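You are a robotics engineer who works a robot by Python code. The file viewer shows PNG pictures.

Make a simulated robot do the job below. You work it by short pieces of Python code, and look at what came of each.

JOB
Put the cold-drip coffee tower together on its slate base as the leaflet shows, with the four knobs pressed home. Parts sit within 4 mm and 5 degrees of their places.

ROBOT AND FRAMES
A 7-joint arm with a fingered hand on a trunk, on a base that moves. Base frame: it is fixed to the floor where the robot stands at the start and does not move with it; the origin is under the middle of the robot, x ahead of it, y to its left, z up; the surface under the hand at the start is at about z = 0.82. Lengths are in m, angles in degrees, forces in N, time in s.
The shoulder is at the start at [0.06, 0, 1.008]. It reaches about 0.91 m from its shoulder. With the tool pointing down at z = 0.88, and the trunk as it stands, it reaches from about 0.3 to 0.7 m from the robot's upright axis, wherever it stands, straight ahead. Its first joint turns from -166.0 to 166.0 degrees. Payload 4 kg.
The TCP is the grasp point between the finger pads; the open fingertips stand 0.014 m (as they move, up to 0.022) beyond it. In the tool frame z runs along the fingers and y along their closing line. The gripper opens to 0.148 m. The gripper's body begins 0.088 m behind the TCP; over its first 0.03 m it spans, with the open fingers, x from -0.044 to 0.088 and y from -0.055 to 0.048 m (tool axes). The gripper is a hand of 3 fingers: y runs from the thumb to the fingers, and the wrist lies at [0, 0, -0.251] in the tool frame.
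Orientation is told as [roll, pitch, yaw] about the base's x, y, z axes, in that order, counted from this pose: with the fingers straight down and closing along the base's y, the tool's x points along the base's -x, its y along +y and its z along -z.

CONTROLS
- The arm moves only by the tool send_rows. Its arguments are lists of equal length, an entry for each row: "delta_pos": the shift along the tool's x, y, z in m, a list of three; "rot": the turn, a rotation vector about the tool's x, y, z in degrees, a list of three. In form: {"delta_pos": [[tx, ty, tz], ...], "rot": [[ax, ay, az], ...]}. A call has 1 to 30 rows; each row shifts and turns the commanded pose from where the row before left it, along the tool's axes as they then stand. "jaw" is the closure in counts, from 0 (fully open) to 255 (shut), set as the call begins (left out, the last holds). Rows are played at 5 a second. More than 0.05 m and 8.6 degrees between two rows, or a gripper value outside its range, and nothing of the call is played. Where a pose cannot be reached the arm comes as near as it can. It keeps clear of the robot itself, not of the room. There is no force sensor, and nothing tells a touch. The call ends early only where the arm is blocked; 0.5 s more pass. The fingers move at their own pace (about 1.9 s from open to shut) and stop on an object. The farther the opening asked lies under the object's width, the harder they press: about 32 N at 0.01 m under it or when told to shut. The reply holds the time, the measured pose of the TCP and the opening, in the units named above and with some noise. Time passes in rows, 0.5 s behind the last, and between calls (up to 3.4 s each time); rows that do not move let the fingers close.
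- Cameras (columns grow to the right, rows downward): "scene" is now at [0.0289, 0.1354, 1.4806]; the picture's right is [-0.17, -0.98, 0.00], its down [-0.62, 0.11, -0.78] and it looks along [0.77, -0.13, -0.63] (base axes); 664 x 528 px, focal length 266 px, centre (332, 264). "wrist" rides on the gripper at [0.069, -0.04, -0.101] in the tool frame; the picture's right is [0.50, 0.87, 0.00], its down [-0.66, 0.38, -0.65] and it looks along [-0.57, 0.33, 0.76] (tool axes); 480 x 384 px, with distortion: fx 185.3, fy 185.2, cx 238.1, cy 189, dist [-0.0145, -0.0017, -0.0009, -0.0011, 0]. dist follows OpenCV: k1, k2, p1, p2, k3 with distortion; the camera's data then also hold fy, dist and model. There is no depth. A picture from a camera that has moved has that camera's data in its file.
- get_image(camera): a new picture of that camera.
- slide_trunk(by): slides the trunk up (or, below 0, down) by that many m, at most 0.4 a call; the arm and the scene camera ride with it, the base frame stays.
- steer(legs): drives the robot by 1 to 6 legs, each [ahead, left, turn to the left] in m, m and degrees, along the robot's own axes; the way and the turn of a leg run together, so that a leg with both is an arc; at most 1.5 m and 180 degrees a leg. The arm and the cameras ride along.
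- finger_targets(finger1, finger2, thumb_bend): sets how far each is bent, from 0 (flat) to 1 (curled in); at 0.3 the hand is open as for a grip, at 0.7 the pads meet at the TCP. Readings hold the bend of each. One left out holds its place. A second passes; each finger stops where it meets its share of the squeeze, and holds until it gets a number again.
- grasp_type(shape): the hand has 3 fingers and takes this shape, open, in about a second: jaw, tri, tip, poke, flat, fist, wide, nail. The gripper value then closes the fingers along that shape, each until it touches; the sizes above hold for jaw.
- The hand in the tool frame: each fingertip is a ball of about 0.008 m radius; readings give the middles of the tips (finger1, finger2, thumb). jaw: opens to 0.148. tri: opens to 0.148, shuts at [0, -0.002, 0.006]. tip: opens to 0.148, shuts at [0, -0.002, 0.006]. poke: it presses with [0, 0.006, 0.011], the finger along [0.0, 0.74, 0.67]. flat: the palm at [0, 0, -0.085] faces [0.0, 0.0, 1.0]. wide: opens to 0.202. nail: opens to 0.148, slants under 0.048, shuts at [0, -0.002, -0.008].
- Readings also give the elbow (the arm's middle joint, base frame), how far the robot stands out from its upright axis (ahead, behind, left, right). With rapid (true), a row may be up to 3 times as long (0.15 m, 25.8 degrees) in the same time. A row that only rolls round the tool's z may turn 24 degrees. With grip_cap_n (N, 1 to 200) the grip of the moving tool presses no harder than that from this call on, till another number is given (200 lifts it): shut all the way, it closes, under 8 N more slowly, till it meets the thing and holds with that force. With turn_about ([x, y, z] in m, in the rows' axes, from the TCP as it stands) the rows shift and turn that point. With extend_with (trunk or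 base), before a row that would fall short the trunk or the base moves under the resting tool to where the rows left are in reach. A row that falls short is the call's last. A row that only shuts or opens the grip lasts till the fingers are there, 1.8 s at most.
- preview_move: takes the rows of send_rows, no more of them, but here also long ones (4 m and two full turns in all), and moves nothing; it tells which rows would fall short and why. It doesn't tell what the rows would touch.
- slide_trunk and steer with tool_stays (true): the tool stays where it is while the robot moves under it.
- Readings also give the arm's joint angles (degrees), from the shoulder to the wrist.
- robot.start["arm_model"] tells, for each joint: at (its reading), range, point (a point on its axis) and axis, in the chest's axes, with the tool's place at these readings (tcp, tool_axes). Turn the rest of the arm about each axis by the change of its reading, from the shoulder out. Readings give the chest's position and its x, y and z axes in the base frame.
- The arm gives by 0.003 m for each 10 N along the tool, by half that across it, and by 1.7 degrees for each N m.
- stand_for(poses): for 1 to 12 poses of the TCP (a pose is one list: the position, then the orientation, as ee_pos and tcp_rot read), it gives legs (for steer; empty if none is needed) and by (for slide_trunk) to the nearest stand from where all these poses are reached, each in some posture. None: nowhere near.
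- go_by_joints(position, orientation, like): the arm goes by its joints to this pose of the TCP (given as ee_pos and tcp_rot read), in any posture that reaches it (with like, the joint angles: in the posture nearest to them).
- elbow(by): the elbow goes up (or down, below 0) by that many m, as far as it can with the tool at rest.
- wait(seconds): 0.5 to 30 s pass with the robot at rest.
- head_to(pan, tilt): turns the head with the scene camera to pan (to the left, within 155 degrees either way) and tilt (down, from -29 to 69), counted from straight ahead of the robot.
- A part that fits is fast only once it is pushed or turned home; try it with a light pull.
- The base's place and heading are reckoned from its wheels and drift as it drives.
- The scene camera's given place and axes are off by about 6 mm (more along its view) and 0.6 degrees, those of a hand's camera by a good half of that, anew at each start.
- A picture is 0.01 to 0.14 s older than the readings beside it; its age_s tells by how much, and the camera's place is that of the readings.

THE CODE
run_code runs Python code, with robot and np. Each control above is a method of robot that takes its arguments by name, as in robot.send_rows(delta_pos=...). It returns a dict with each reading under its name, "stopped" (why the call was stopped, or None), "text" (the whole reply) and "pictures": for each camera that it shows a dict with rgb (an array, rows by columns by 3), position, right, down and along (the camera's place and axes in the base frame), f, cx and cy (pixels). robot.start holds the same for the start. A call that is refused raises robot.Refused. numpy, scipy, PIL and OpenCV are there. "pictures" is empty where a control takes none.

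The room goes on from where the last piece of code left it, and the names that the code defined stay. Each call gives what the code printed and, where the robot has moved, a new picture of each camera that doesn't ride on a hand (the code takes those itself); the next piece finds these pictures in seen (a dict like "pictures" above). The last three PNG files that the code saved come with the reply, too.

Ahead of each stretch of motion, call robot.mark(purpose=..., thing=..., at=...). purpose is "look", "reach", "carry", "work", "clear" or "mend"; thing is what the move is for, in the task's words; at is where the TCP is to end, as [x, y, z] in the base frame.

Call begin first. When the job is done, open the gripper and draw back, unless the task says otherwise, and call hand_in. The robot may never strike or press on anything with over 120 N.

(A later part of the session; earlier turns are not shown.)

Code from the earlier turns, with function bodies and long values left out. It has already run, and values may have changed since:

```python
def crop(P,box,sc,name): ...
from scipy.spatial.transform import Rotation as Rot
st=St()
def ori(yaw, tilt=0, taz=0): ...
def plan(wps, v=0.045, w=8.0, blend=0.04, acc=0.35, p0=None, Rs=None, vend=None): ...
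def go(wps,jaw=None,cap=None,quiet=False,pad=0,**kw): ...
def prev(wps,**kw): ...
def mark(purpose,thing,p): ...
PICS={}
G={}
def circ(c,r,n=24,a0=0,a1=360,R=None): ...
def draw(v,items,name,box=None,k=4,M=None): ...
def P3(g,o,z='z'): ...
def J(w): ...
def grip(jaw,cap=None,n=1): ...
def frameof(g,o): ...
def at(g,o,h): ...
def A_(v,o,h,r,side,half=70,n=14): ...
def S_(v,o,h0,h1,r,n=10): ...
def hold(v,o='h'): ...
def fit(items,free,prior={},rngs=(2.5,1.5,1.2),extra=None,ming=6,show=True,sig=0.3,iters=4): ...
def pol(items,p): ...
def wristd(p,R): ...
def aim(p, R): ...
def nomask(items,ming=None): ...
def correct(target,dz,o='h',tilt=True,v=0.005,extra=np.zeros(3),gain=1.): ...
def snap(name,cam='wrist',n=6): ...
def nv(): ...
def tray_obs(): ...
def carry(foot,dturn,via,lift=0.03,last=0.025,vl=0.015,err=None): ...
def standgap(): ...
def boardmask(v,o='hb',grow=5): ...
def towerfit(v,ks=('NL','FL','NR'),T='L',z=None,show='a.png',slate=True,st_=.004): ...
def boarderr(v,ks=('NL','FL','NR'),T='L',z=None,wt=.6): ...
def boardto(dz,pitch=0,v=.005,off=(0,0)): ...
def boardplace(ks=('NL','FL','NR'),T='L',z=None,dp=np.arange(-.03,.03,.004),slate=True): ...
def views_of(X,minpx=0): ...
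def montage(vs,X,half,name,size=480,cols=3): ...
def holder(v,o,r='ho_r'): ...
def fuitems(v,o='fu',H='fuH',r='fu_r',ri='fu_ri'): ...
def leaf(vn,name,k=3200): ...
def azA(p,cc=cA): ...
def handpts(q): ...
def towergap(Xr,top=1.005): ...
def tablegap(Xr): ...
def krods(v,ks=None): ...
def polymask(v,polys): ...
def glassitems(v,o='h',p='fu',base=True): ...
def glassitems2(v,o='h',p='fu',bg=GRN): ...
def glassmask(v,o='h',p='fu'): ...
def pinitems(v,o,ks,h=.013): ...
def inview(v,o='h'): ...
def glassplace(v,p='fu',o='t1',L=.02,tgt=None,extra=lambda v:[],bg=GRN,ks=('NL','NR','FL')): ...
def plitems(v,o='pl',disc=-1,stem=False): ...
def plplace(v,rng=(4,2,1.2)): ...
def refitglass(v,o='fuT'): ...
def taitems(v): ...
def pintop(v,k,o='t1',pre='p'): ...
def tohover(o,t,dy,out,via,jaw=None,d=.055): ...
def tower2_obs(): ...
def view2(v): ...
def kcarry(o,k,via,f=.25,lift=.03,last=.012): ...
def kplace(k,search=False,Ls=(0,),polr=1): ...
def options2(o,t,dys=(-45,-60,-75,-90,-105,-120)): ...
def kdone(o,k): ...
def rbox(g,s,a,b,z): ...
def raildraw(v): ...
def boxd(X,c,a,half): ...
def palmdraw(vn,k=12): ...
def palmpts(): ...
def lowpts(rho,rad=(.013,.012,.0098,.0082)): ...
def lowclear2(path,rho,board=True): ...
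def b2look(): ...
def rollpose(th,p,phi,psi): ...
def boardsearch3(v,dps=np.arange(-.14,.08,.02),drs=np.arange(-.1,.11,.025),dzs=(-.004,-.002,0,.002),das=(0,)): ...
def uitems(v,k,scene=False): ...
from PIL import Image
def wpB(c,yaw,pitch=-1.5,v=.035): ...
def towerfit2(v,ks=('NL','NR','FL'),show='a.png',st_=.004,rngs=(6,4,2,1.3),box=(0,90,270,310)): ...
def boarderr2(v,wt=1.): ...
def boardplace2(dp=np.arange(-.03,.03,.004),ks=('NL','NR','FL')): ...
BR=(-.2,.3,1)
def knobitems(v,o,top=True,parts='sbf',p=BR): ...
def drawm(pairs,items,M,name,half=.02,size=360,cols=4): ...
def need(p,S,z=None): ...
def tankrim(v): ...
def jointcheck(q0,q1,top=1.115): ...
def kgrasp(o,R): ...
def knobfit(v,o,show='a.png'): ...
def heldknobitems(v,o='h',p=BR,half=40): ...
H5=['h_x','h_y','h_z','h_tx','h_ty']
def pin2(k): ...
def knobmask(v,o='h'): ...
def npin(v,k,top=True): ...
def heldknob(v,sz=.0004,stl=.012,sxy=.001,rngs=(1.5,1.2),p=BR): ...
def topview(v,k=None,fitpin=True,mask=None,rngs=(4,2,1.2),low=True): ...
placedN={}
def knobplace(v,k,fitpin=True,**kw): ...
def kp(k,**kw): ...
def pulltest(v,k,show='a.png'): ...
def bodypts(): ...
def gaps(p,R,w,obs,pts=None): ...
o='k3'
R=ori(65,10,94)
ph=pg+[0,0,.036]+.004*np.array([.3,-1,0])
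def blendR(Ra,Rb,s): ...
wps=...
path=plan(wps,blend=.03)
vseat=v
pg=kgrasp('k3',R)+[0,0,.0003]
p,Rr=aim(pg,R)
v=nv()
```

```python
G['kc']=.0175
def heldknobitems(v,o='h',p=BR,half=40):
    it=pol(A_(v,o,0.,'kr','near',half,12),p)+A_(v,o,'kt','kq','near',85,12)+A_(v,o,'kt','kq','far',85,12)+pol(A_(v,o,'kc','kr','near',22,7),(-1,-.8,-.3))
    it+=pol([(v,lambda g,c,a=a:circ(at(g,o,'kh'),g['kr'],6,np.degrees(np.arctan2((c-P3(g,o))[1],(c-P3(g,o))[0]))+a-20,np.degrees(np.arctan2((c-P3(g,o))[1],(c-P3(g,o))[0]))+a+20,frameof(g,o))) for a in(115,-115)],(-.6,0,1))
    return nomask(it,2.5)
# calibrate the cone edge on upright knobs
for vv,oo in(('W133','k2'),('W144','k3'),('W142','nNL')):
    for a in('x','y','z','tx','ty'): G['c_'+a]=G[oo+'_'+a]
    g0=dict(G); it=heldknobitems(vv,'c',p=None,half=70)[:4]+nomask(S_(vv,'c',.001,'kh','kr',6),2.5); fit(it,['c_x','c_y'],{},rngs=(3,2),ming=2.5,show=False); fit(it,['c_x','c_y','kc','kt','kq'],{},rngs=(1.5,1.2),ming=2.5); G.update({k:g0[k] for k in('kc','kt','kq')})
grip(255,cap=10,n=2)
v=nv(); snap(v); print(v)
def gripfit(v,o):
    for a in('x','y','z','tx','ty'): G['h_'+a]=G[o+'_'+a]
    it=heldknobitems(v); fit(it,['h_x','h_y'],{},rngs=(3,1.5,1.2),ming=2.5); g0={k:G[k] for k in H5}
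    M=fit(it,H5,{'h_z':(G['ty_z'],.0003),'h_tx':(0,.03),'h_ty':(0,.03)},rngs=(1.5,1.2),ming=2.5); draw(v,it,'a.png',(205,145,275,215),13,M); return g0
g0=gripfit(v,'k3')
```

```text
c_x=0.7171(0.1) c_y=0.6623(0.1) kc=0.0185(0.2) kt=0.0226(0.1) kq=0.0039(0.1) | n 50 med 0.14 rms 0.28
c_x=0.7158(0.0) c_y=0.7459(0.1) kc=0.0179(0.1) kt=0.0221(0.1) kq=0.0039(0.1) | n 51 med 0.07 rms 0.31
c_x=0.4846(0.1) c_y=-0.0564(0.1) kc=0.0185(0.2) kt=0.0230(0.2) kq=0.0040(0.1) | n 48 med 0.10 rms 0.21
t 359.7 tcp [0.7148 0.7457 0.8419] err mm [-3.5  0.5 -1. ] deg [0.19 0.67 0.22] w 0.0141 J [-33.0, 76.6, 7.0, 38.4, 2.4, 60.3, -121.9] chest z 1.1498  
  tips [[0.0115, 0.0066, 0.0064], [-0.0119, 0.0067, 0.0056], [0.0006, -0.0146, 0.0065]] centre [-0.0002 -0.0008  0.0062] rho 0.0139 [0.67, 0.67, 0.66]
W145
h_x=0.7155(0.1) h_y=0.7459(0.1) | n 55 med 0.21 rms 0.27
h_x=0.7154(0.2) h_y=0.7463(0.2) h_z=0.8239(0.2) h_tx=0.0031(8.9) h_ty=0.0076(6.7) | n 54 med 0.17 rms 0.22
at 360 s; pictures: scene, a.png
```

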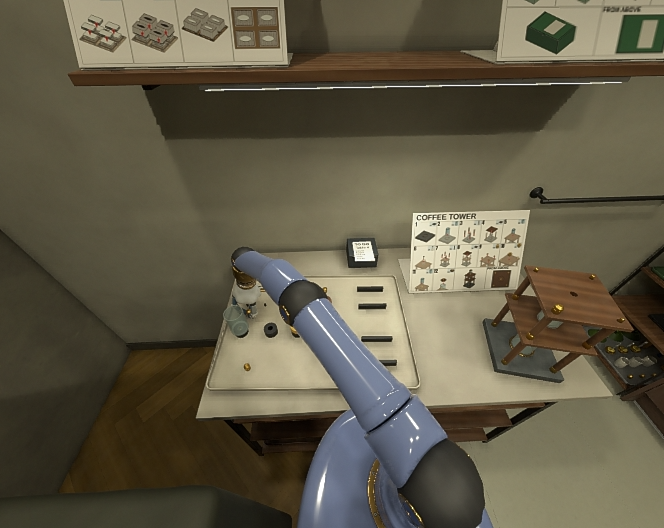

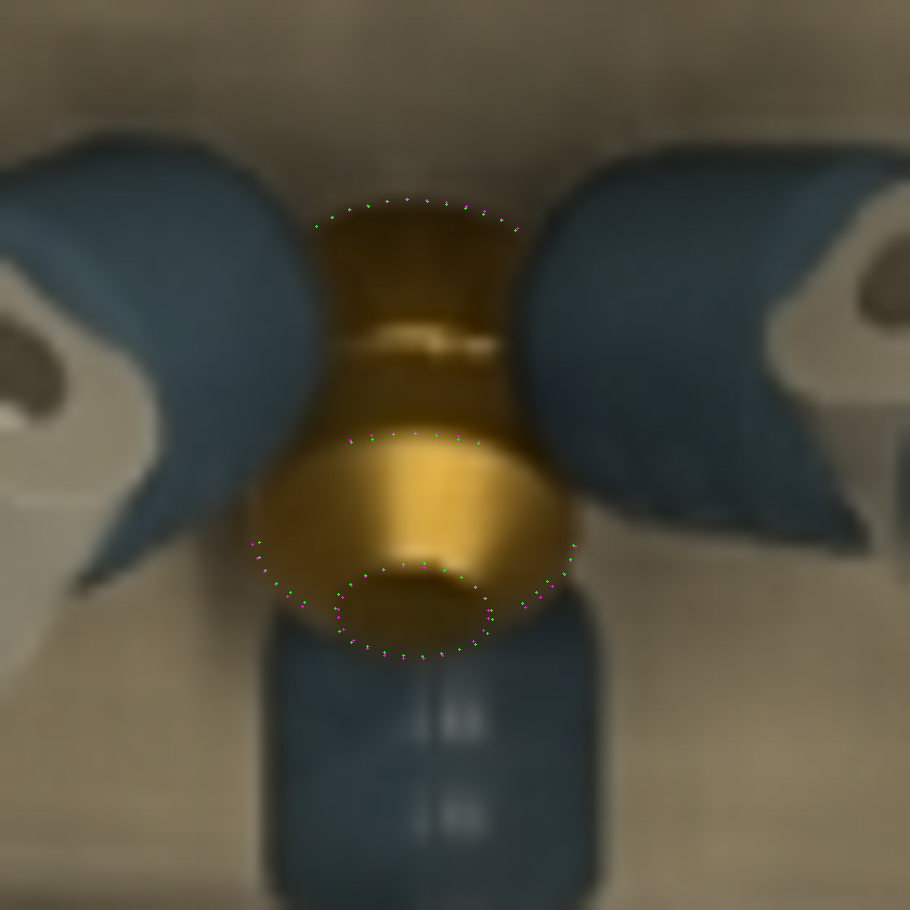

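```python
G.update(kc=.0183,kt=.0227); G.update(g0); hold(v); st.hp0,st.ha0=st.hp.copy(),st.ha.copy()
k='FL'; foot=pin2(k)+[0,0,.029]
wps=carry(foot,-140,[([.715,.71,.905],.02),([.68,.52,1.0],.2),([.61,.12,1.17],.78)],lift=.02,last=.018)
wps[0]=(st.p+[.001,-.003,.02],None,.012)
path=plan(wps,blend=.03); print(len(path),[round(towergap(np.c_[[p+R_@st.hp],[.009]],1.128)*1e3) for p,R_ in path],[round(gaps(p,R_,.018,tray_obs())['tank']*1e3) for p,R_ in path[:10]])
r_=prev(wps,blend=.03)
if 'every row is in reach' in r_['text'] and min(gaps(p,R_,.018,tray_obs())['tank'] for p,R_ in path)>.008:
    mark('carry','knob',pin2(k)+[0,0,.018])
    go(wps,blend=.03)
    e=kp(k,stl=.05,sxy=.0015,rngs=(2.5,1.5,1.2)); print(st.r['fingertips'])
```

```text
in hand: foot [ 0.0014 -0.0023  0.0174] axis [-0.1512  0.0902 -0.9844]
max wrist dist 0.647
27 [800, 799, 790, 769, 736, 697, 658, 619, 580, 542, 503, 464, 426, 387, 349, 310, 272, 234, 197, 160, 119, 79, 40, 17, 10, 2, -2] [11, 16, 24, 29, 46, 76, 112, 151, 192, 233]
27 rows: every row is in reach
fingertips at the last pose, as now bent (base frame): [[0.549, -0.299, 1.144], [0.546, -0.321, 1.148], [0.526, -0.307, 1.144]]
t 365.4 tcp [ 0.6104 -0.0833  1.1503] err mm [-2.9  0.3 -2. ] deg [ 0.3   0.42 -0.12] w 0.014 J [26.9, 37.7, -33.0, 63.2, 21.6, 74.7, -71.6] chest z 1.1501  
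h_x=0.6093(0.2) h_y=-0.0874(0.2) h_z=1.1323(0.3) h_tx=0.0330(8.9) h_ty=0.0429(8.8) | n 48 med 0.09 rms 0.15
in hand: foot [ 0.0003 -0.0032  0.0175] axis [-0.1118  0.128  -0.9855]
W146_tx=-0.0002(0.2) W146_ty=0.0008(0.1) W146_tz=0.0009(0.2) | n 56 med 0.12 rms 0.25
pin - hole mm [0.6 0.1 0. ]
pin foot - knob foot mm [  3.9   0.7 -27.4] tilt deg [1.93 2.56] moved 1.4
[[0.0117, 0.0056, 0.0049], [-0.012, 0.0059, 0.0054], [0.0006, -0.0146, 0.0065]]
at 365 s; pictures: scene, a.png, b.png
```

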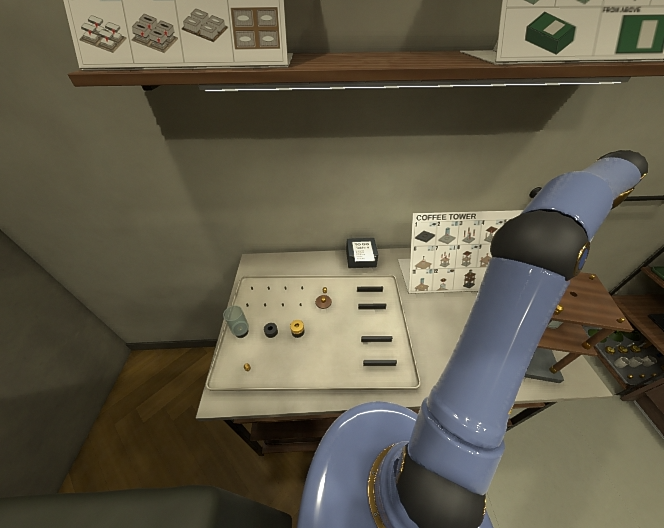

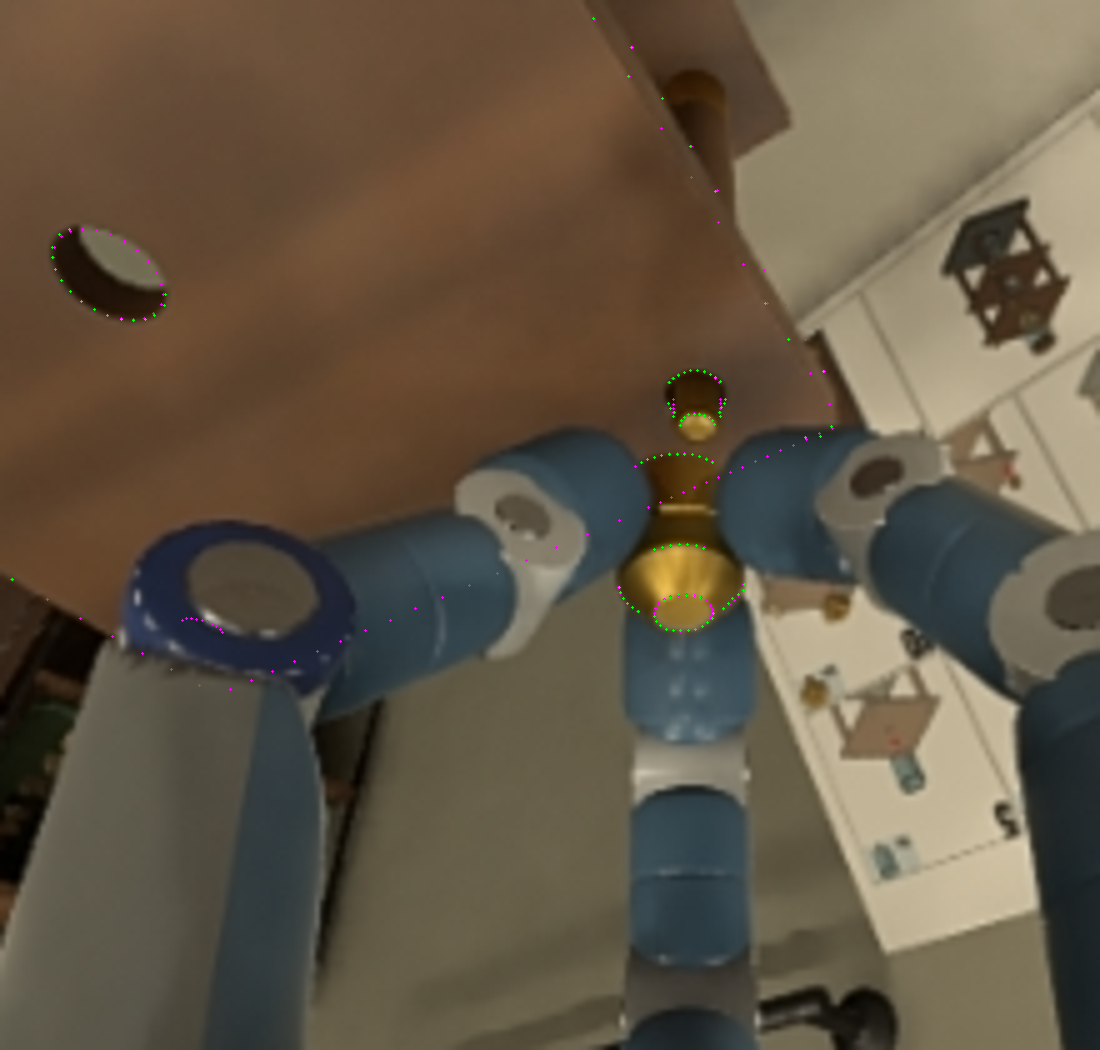

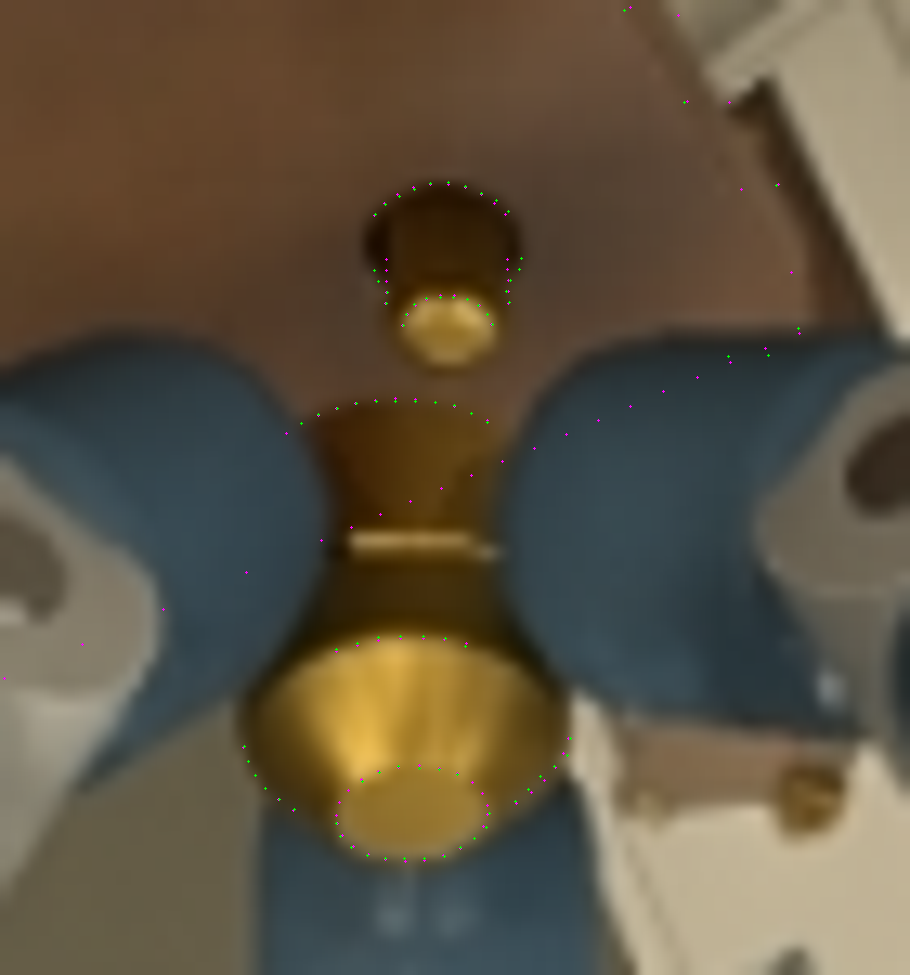

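```python
st.hp0,st.ha0=st.hp.copy(),st.ha.copy()
correct(P3(G,'nFL'),.0158,v=.006,gain=.9)
e=kp(k,fitpin=False,stl=.02,p=None); print(st.r['fingertips'])
```

```text
shift mm [  3.5   0.6 -15.8] turn deg 3.20
t 366.4 tcp [ 0.6159 -0.0854  1.1344] err mm [-0.3 -1.7 -2.3] deg [ 0.13  0.3  -0.06] w 0.014 J [28.8, 38.6, -31.3, 64.0, 24.4, 73.6, -72.8] chest z 1.1501  
h_x=0.6148(0.2) h_y=-0.0872(0.2) h_z=1.1180(0.2) h_tx=-0.0073(7.6) h_ty=0.0097(7.9) | n 48 med 0.07 rms 0.19
in hand: foot [ 0.     -0.0034  0.0174] axis [-0.102   0.1261 -0.9868]
W147_tx=-0.0000(0.2) W147_ty=0.0012(0.1) W147_tz=0.0005(0.2) | n 56 med 0.10 rms 0.35
pin foot - knob foot mm [ -1.7   0.1 -12.6] tilt deg [-0.32  0.64] moved 0.4
[[0.0103, 0.0056, 0.0063], [-0.012, 0.0059, 0.0054], [0.0006, -0.0146, 0.0065]]
at 366 s; pictures: scene, a.png, b.png
```

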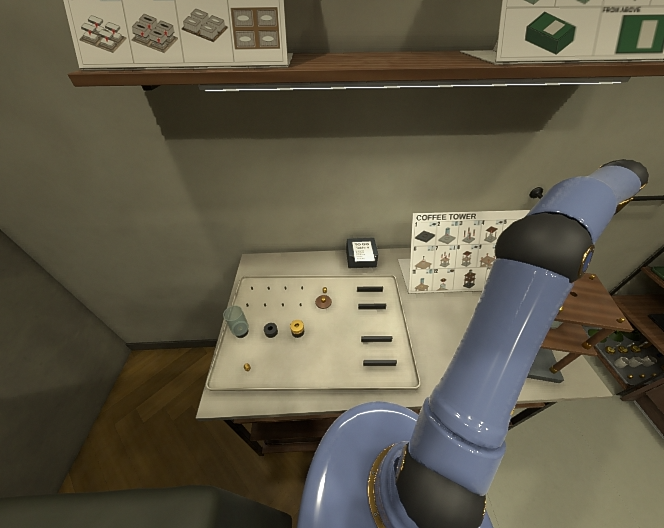

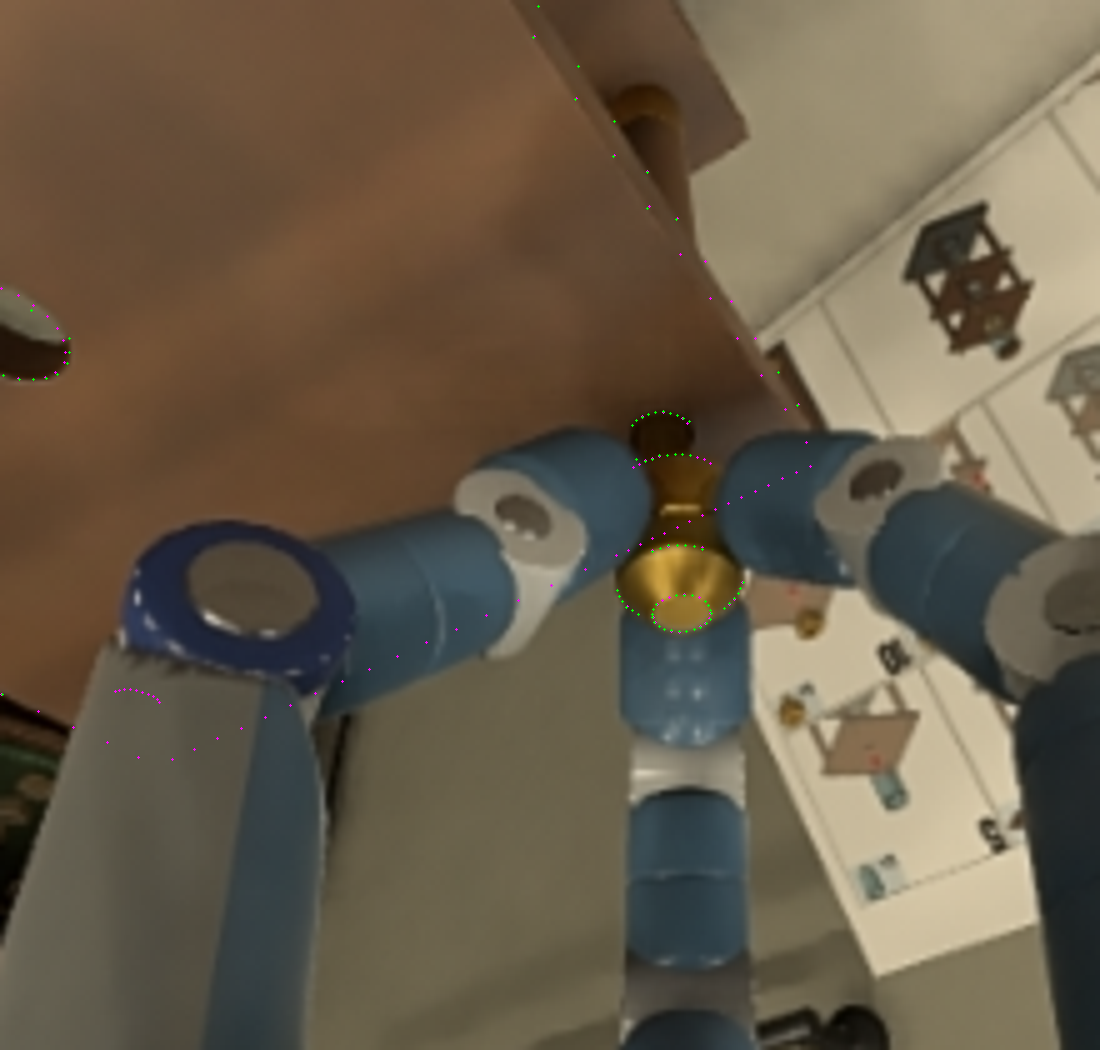

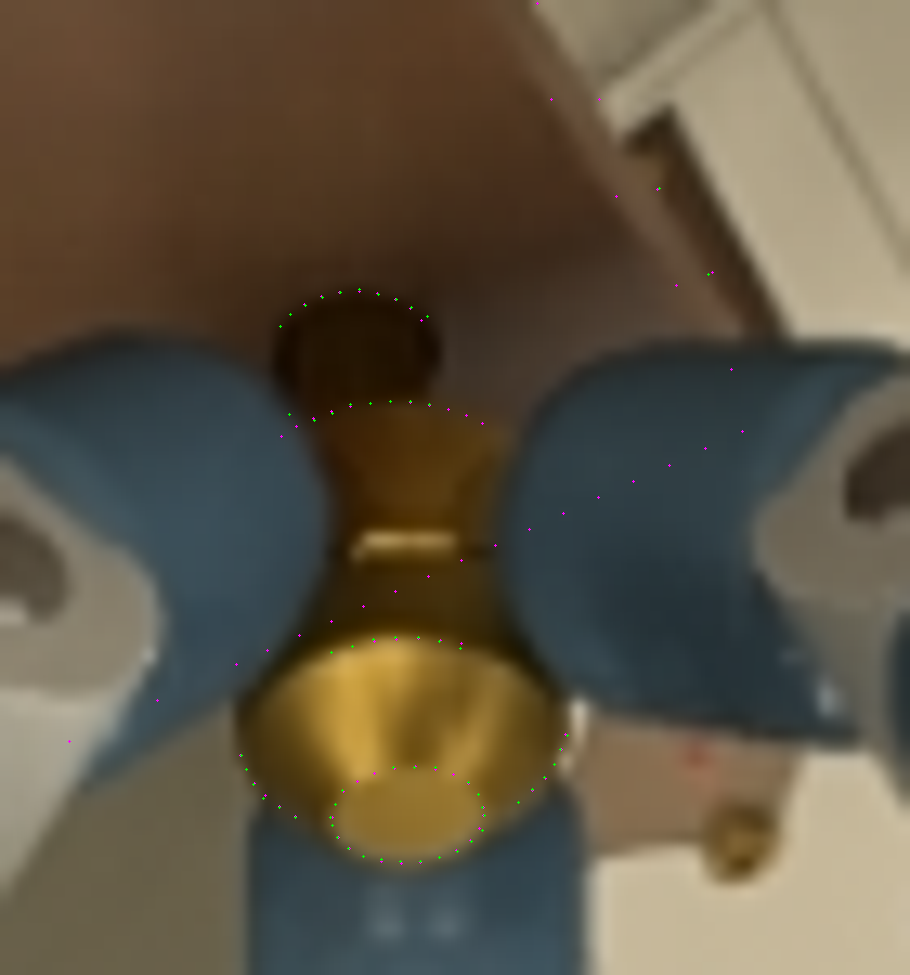

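```python
correct(P3(G,'nFL'),.0023,v=.003,tilt=False)
e=kp(k,fitpin=False,stl=.02,p=None)
```

```text
shift mm [-1.7  0.1 -2.3] turn deg 0.00
t 366.8 tcp [ 0.6129 -0.0854  1.1345] err mm [-1.6 -1.8  0.1] deg [ 0.13  0.3  -0.06] w 0.014 J [28.8, 38.3, -31.2, 64.8, 24.3, 73.0, -73.1] chest z 1.1501  
h_x=0.6123(0.2) h_y=-0.0875(0.2) h_z=1.1164(0.2) h_tx=-0.0074(7.5) h_ty=0.0046(7.4) | n 50 med 0.08 rms 0.15
in hand: foot [ 0.0003 -0.0034  0.0172] axis [-0.1069  0.1245 -0.9864]
W148_tx=0.0002(0.2) W148_ty=0.0017(0.1) W148_tz=-0.0001(0.2) | n 56 med 0.13 rms 0.31
pin foot - knob foot mm [  0.4  -0.1 -10.6] tilt deg [-0.39  0.29] moved 0.4
at 367 s; pictures: scene, a.png, b.png
```

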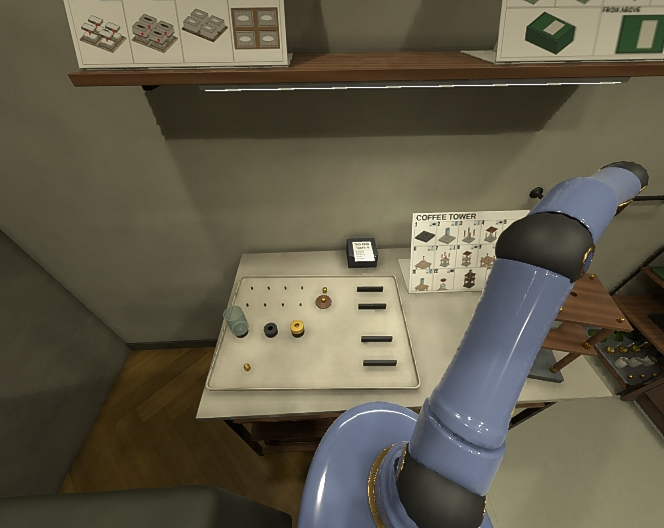

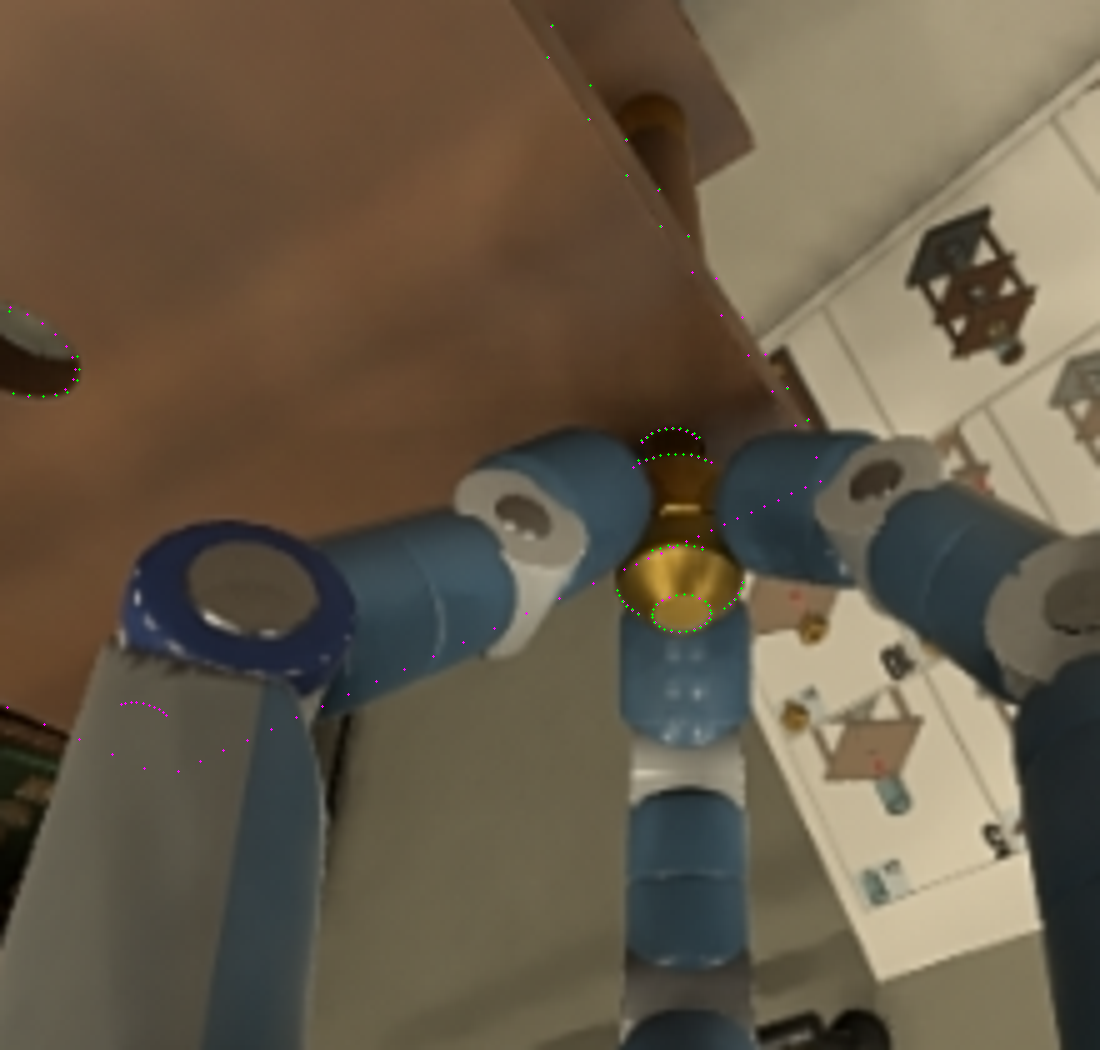

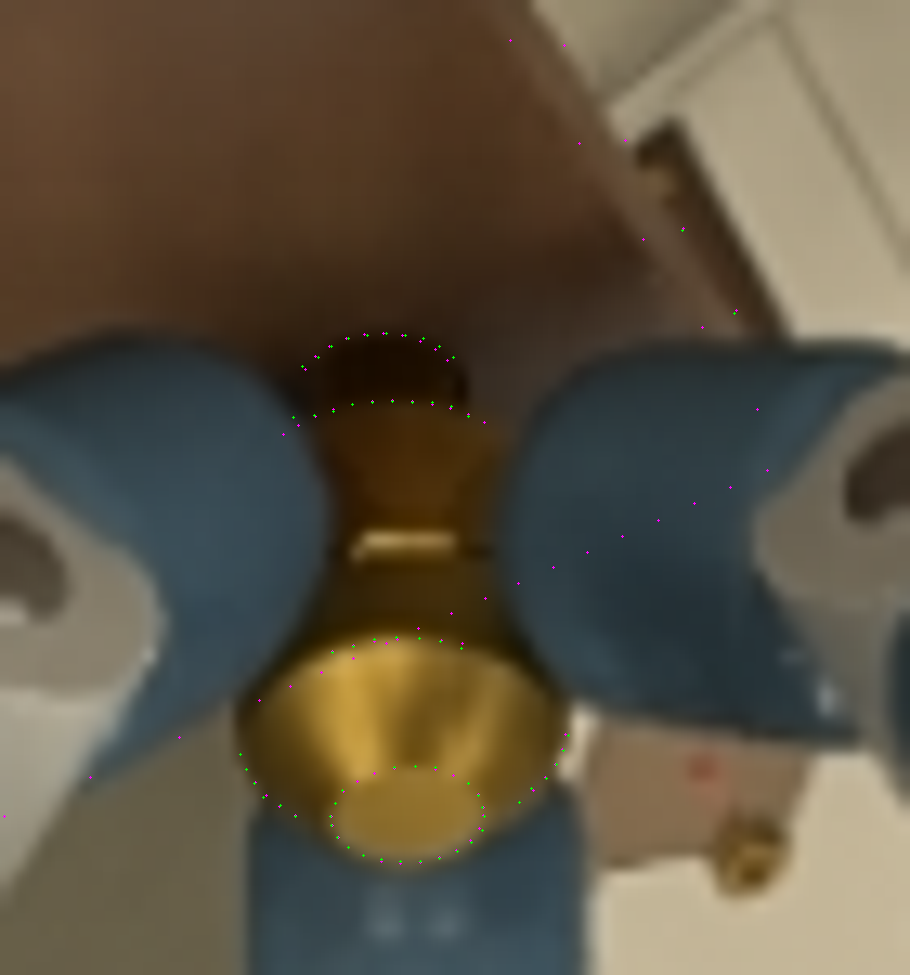

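```python
def knobon(k,e):
    d=np.r_[e[:2]*.5,0]; p=st.p.copy(); ez0=(st.mp-st.p)[2]
    go([(p+d+[0,0,-.003],None,.003),(p+d+[0,0,e[2]+.0028],None,.003)],acc=1,blend=.001)
    e=kp(k,fitpin=False,p=None,stl=.02,sz=.001); return e
def knobpress(k,e,over=.0095):
    mark('work','knob',pin2(k)+[0,0,.018]); st.pfree=st.p+[0,0,e[2]]; st.ez=(st.mp-st.p)[2]
    lat=st.R[:,2].copy(); lat[2]=0
    go([(st.pfree+[0,0,-over]+lat*over*.45,None,.0025)],acc=1,cap=30,jaw=255)
    print('give mm %.1f'%(((st.mp-st.p)[2]-st.ez)*1e3)); return kp(k,fitpin=False,p=None,sz=.001,stl=.02)
e=knobon(k,e)
ok=e[2]>-.0045 and st.moved<.0015
if ok: e=knobpress(k,e)
```

```text
t 367.7 tcp [ 0.6132 -0.0851  1.1257] err mm [-1.5 -1.5 -0.9] deg [ 0.13  0.3  -0.06] w 0.0142 J [28.6, 38.5, -31.0, 65.9, 24.4, 71.8, -73.3] chest z 1.1501  
h_x=0.6132(0.4) h_y=-0.0871(0.3) h_z=1.1080(0.3) h_tx=-0.0195(9.5) h_ty=0.0055(7.4) | n 44 med 0.10 rms 0.19
in hand: foot [ 0.0002 -0.0033  0.0172] axis [-0.104   0.1132 -0.9881]
W149_tx=0.0000(0.1) W149_ty=0.0019(0.1) W149_tz=0.0011(0.3) | n 52 med 0.19 rms 0.30
pin foot - knob foot mm [-0.3 -0.7 -3.3] tilt deg [-1.06  0.21] moved 0.4
t 369.4 tcp [ 0.6131 -0.0848  1.1209] err mm [-2.3 -0.8  7.1] deg [-0.33  0.08  0.05] w 0.0157 J [27.3, 38.7, -33.0, 67.3, 25.7, 70.7, -74.3] chest z 1.149  
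give mm 8.3
h_x=0.6128(0.6) h_y=-0.0862(0.6) h_z=1.1028(0.6) h_tx=0.0006(17.6) h_ty=0.0321(14.9) | n 18 med 0.36 rms 0.57
in hand: foot [ 0.0004 -0.0031  0.0178] axis [-0.0905  0.1403 -0.986 ]
W150_tx=-0.0004(0.1) W150_ty=0.0006(0.1) W150_tz=0.0009(0.3) | n 49 med 0.15 rms 0.29
pin foot - knob foot mm [ 0.6 -0.4  2. ] tilt deg [0.09 1.72] moved 0.3
at 369 s; pictures: scene, a.png, b.png
```

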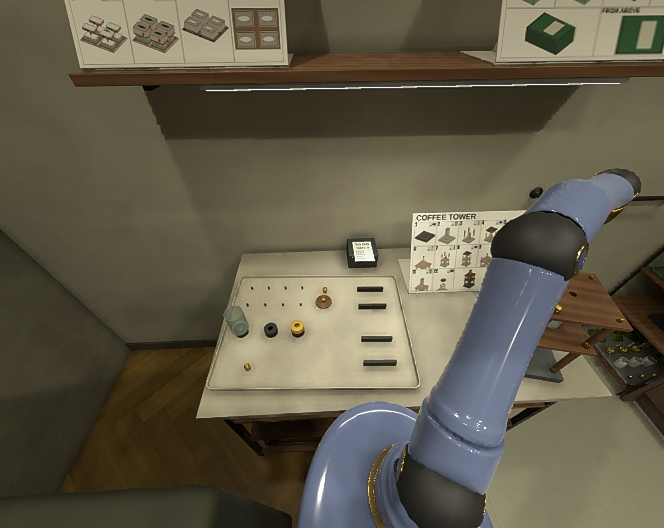

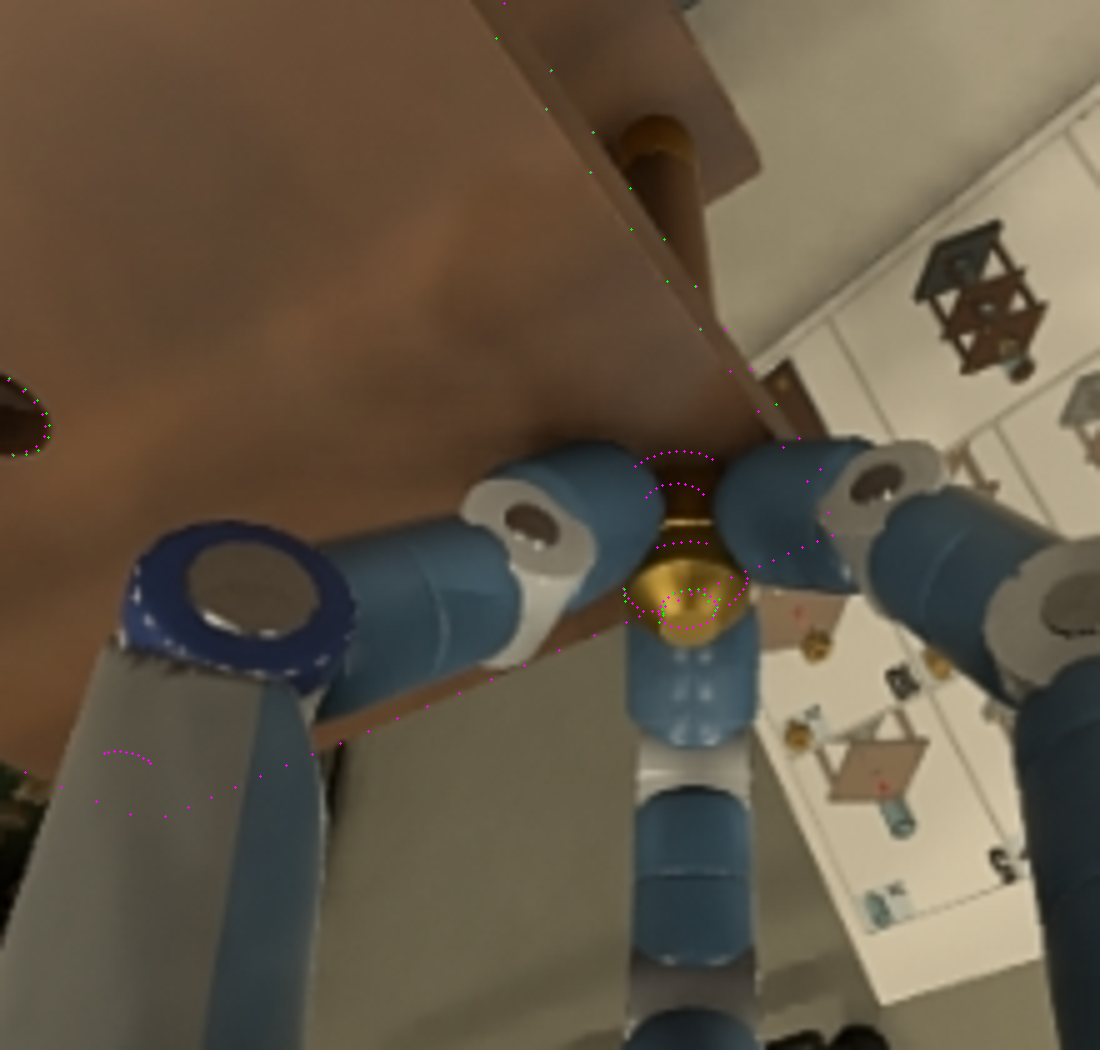

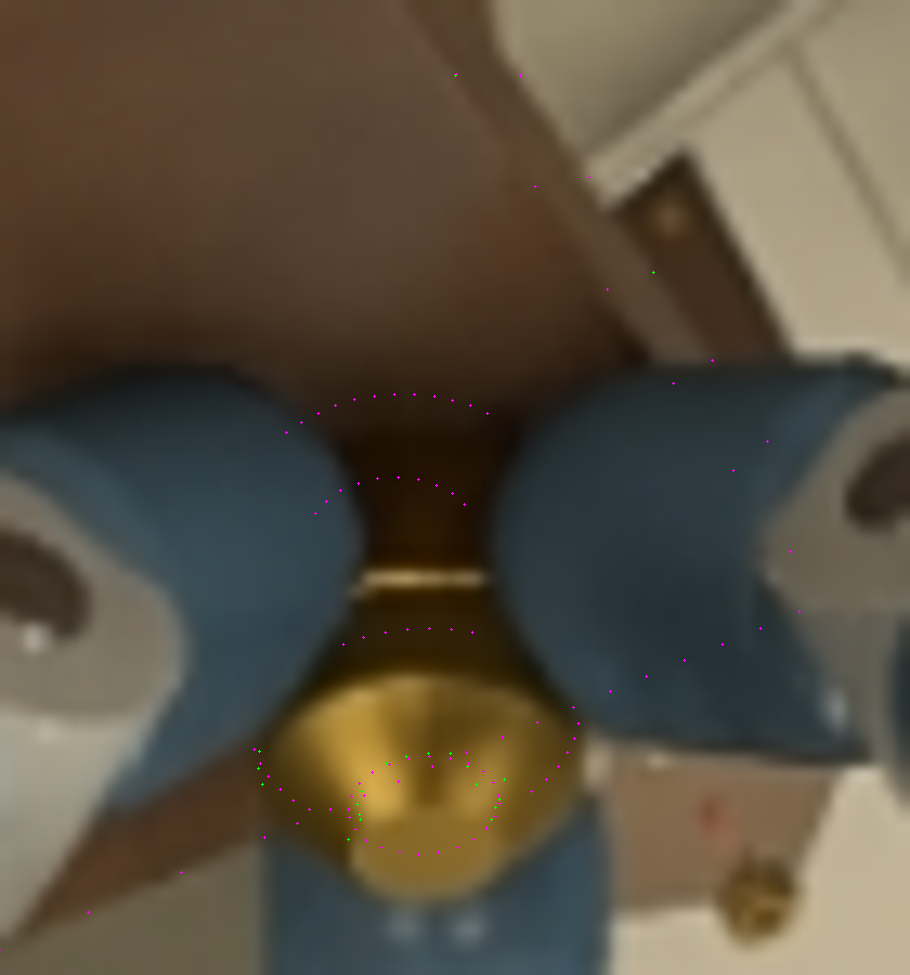

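```python
def knobpull(k,up=.005):
    go([(st.pfree+[0,0,0.],None,.004),(st.pfree+[0,0,up],None,.002)],acc=1,blend=.001,cap=6,jaw=255)
    v=nv(); snap(v); pulltest(v,k); return v
pulltest('W149',k,show=None)
v=knobpull(k)
a=np.hstack([np.array(Image.fromarray(PICS[x]['rgb']).crop((170,70,300,210)).resize((520,560),Image.BICUBIC)) for x in('W149','W150',v)]); Image.fromarray(np.clip(255*(a/255.)**.7,0,255).astype(np.uint8)).save('b.png')
```

```text
h_x=0.6131(0.3) h_y=-0.0871(0.3) h_z=1.1080(0.3) h_tx=-0.0141(8.0) h_ty=0.0055(6.7) | n 44 med 0.08 rms 0.20
in hand: foot [ 0.0002 -0.0034  0.0172] axis [-0.1054  0.1183 -0.9874]
board corner up -0.7 mm, knob up 2.4 mm corners [np.float64(-1.4), np.float64(-1.2), np.float64(-0.5), np.float64(-0.7)] ['NL', 'NR', 'FR', 'FL']
t 370.8 tcp [ 0.614  -0.0839  1.1265] err mm [-0.7 -0.3 -1.8] deg [ 0.13  0.3  -0.16] w 0.0136 J [27.5, 38.6, -32.9, 66.3, 25.5, 72.0, -73.9] chest z 1.1488  
h_x=0.6132(0.2) h_y=-0.0860(0.2) h_z=1.1086(0.3) h_tx=-0.0128(6.9) h_ty=0.0102(6.6) | n 51 med 0.09 rms 0.18
in hand: foot [ 0.0004 -0.0035  0.0175] axis [-0.1007  0.121  -0.9875]
board corner up 1.8 mm, knob up 2.6 mm corners [np.float64(-1.1), np.float64(-0.9), np.float64(2.0), np.float64(1.8)] ['NL', 'NR', 'FR', 'FL']
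at 371 s; pictures: scene, a.png, b.png
```

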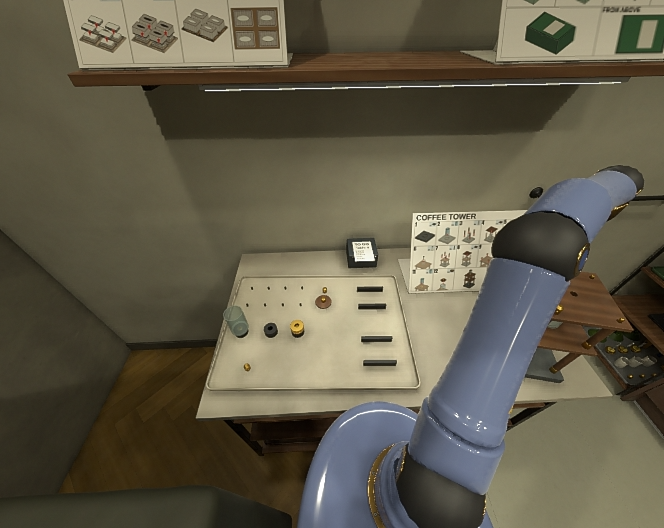

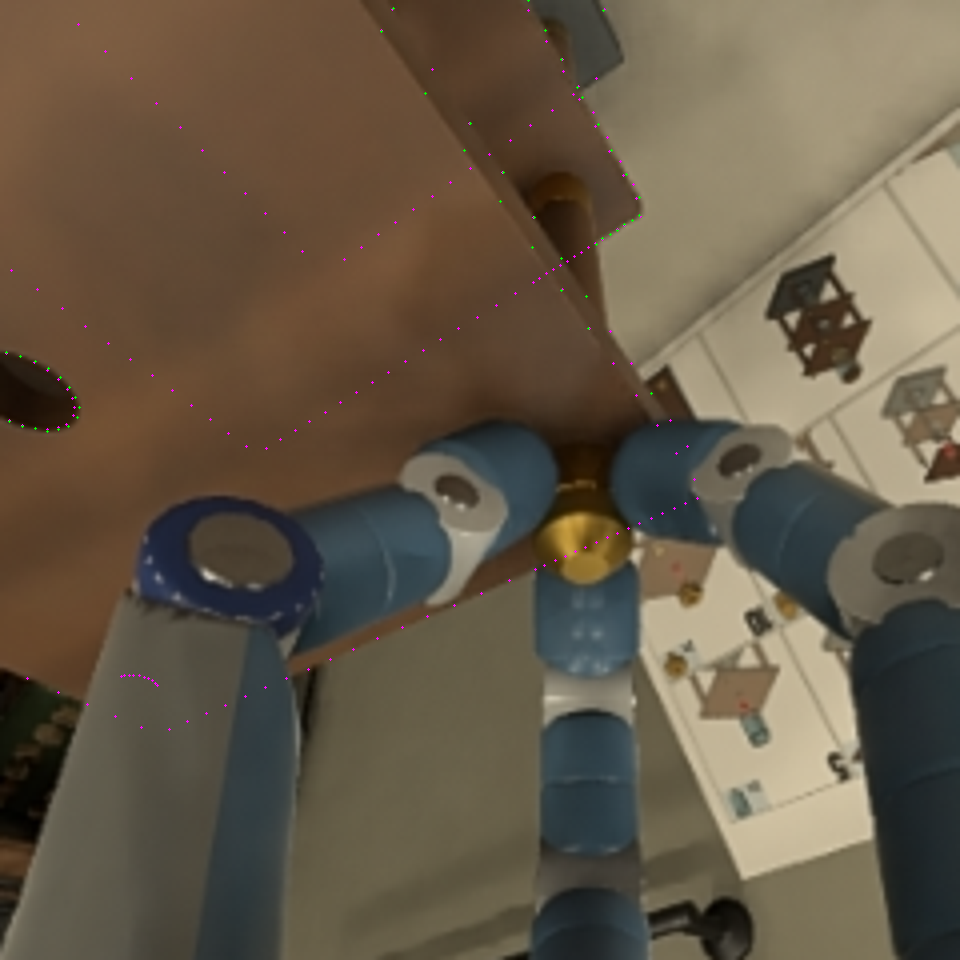

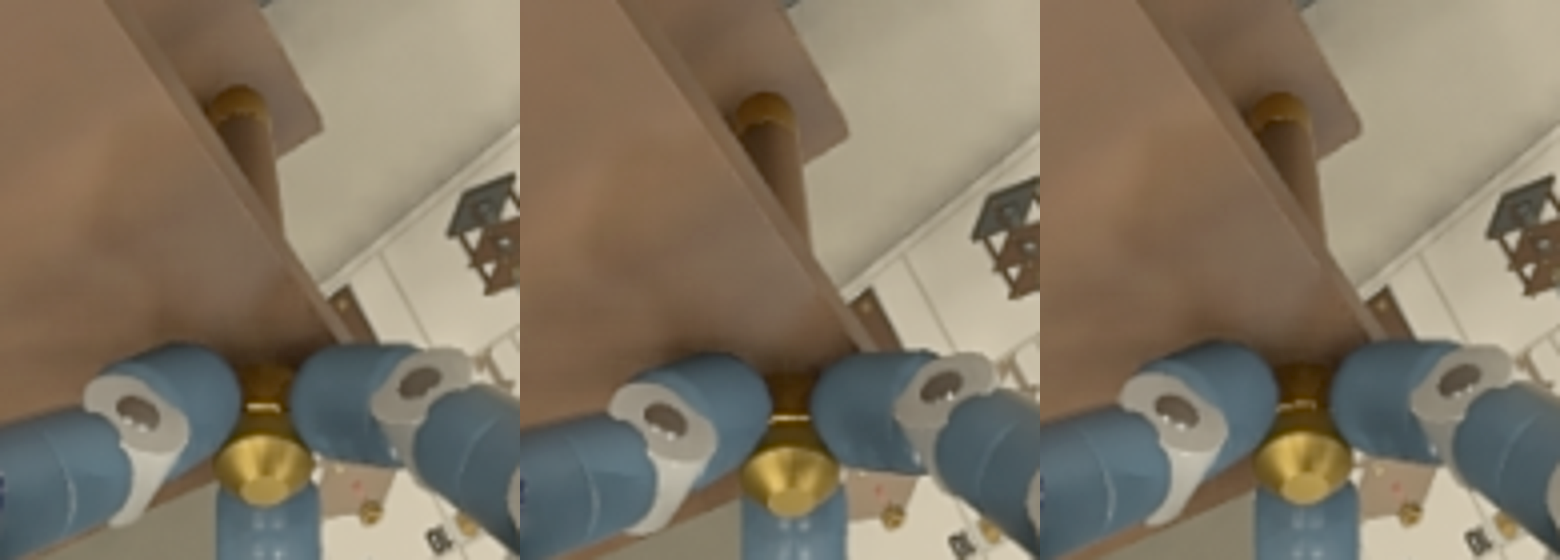

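```python
def knobfree(k,o):
    go([(st.pfree+[0,0,.0002],None,.003)],acc=1); placedN[k]=o
    mark('clear','knob',st.p+[0,0,.04]); grip(J(.034))
knobfree('FL','k3')
Xl=np.array([.75,.478,.835]); Xv=np.array([.633,.57,.855]); print(views_of(Xl)[:14]); print(views_of(Xv)[:14])
montage(['W131','W111','W7','W18','W5','W78'],Xl,.04,'a.png'); montage(['W131','W6','W85','W84','W78','W79'],Xv,.04,'b.png')
```

```text
t 371.4 tcp [ 0.6131 -0.084   1.123 ] err mm [-1.6 -0.4 -0.5] deg [ 0.05  0.18 -0.15] w 0.0138 J [27.6, 38.7, -32.7, 66.6, 25.6, 71.5, -74.0] chest z 1.1489  
t 372.9 tcp [ 0.6149 -0.0822  1.1247] err mm [0.2 1.4 1.2] deg [ 0.01  0.37 -0.17] w 0.0387 J [27.4, 38.8, -32.8, 66.4, 25.4, 71.7, -73.7] chest z 1.1489  
  tips [[0.0221, 0.0116, 0.0064], [-0.0219, 0.0114, 0.0063], [-0.0008, -0.028, 0.0042]] centre [ 0.0002 -0.0021  0.0056] rho 0.0259 [0.61, 0.61, 0.58]
[('W111', 0.241, [187.0, 176.0], 50), ('W110', 0.242, [187.0, 179.0], 50), ('W7', 0.254, [166.0, 208.0], 40), ('W6', 0.255, [166.0, 209.0], 40), ('W19', 0.265, [150.0, 159.0], 55), ('W20', 0.265, [148.0, 160.0], 55), ('W104', 0.276, [140.0, 192.0], 42), ('W105', 0.278, [139.0, 194.0], 41), ('W79', 0.284, [29.0, 151.0], 35), ('W109', 0.286, [193.0, 153.0], 57), ('W18', 0.296, [148.0, 103.0], 65), ('W27', 0.296, [120.0, 196.0], 45), ('W28', 0.297, [120.0, 196.0], 45), ('W131', 0.302, [116.0, 60.0], 61)]
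[('W79', 0.166, [133.0, 93.0], 60), ('W110', 0.176, [146.0, 20.0], 70), ('W111', 0.177, [145.0, 14.0], 70), ('W104', 0.195, [81.0, 59.0], 57), ('W105', 0.196, [80.0, 64.0], 56), ('W6', 0.209, [287.0, 203.0], 43), ('W7', 0.209, [288.0, 202.0], 43), ('W109', 0.23, [165.0, 16.0], 74), ('W103', 0.245, [116.0, 54.0], 64), ('W131', 0.245, [239.0, 23.0], 88), ('W85', 0.247, [250.0, 237.0], 34), ('W86', 0.248, [252.0, 237.0], 35), ('W78', 0.255, [168.0, 77.0], 70), ('W97', 0.268, [59.0, 78.0], 54)]
at 373 s; pictures: scene, a.png, b.png
```

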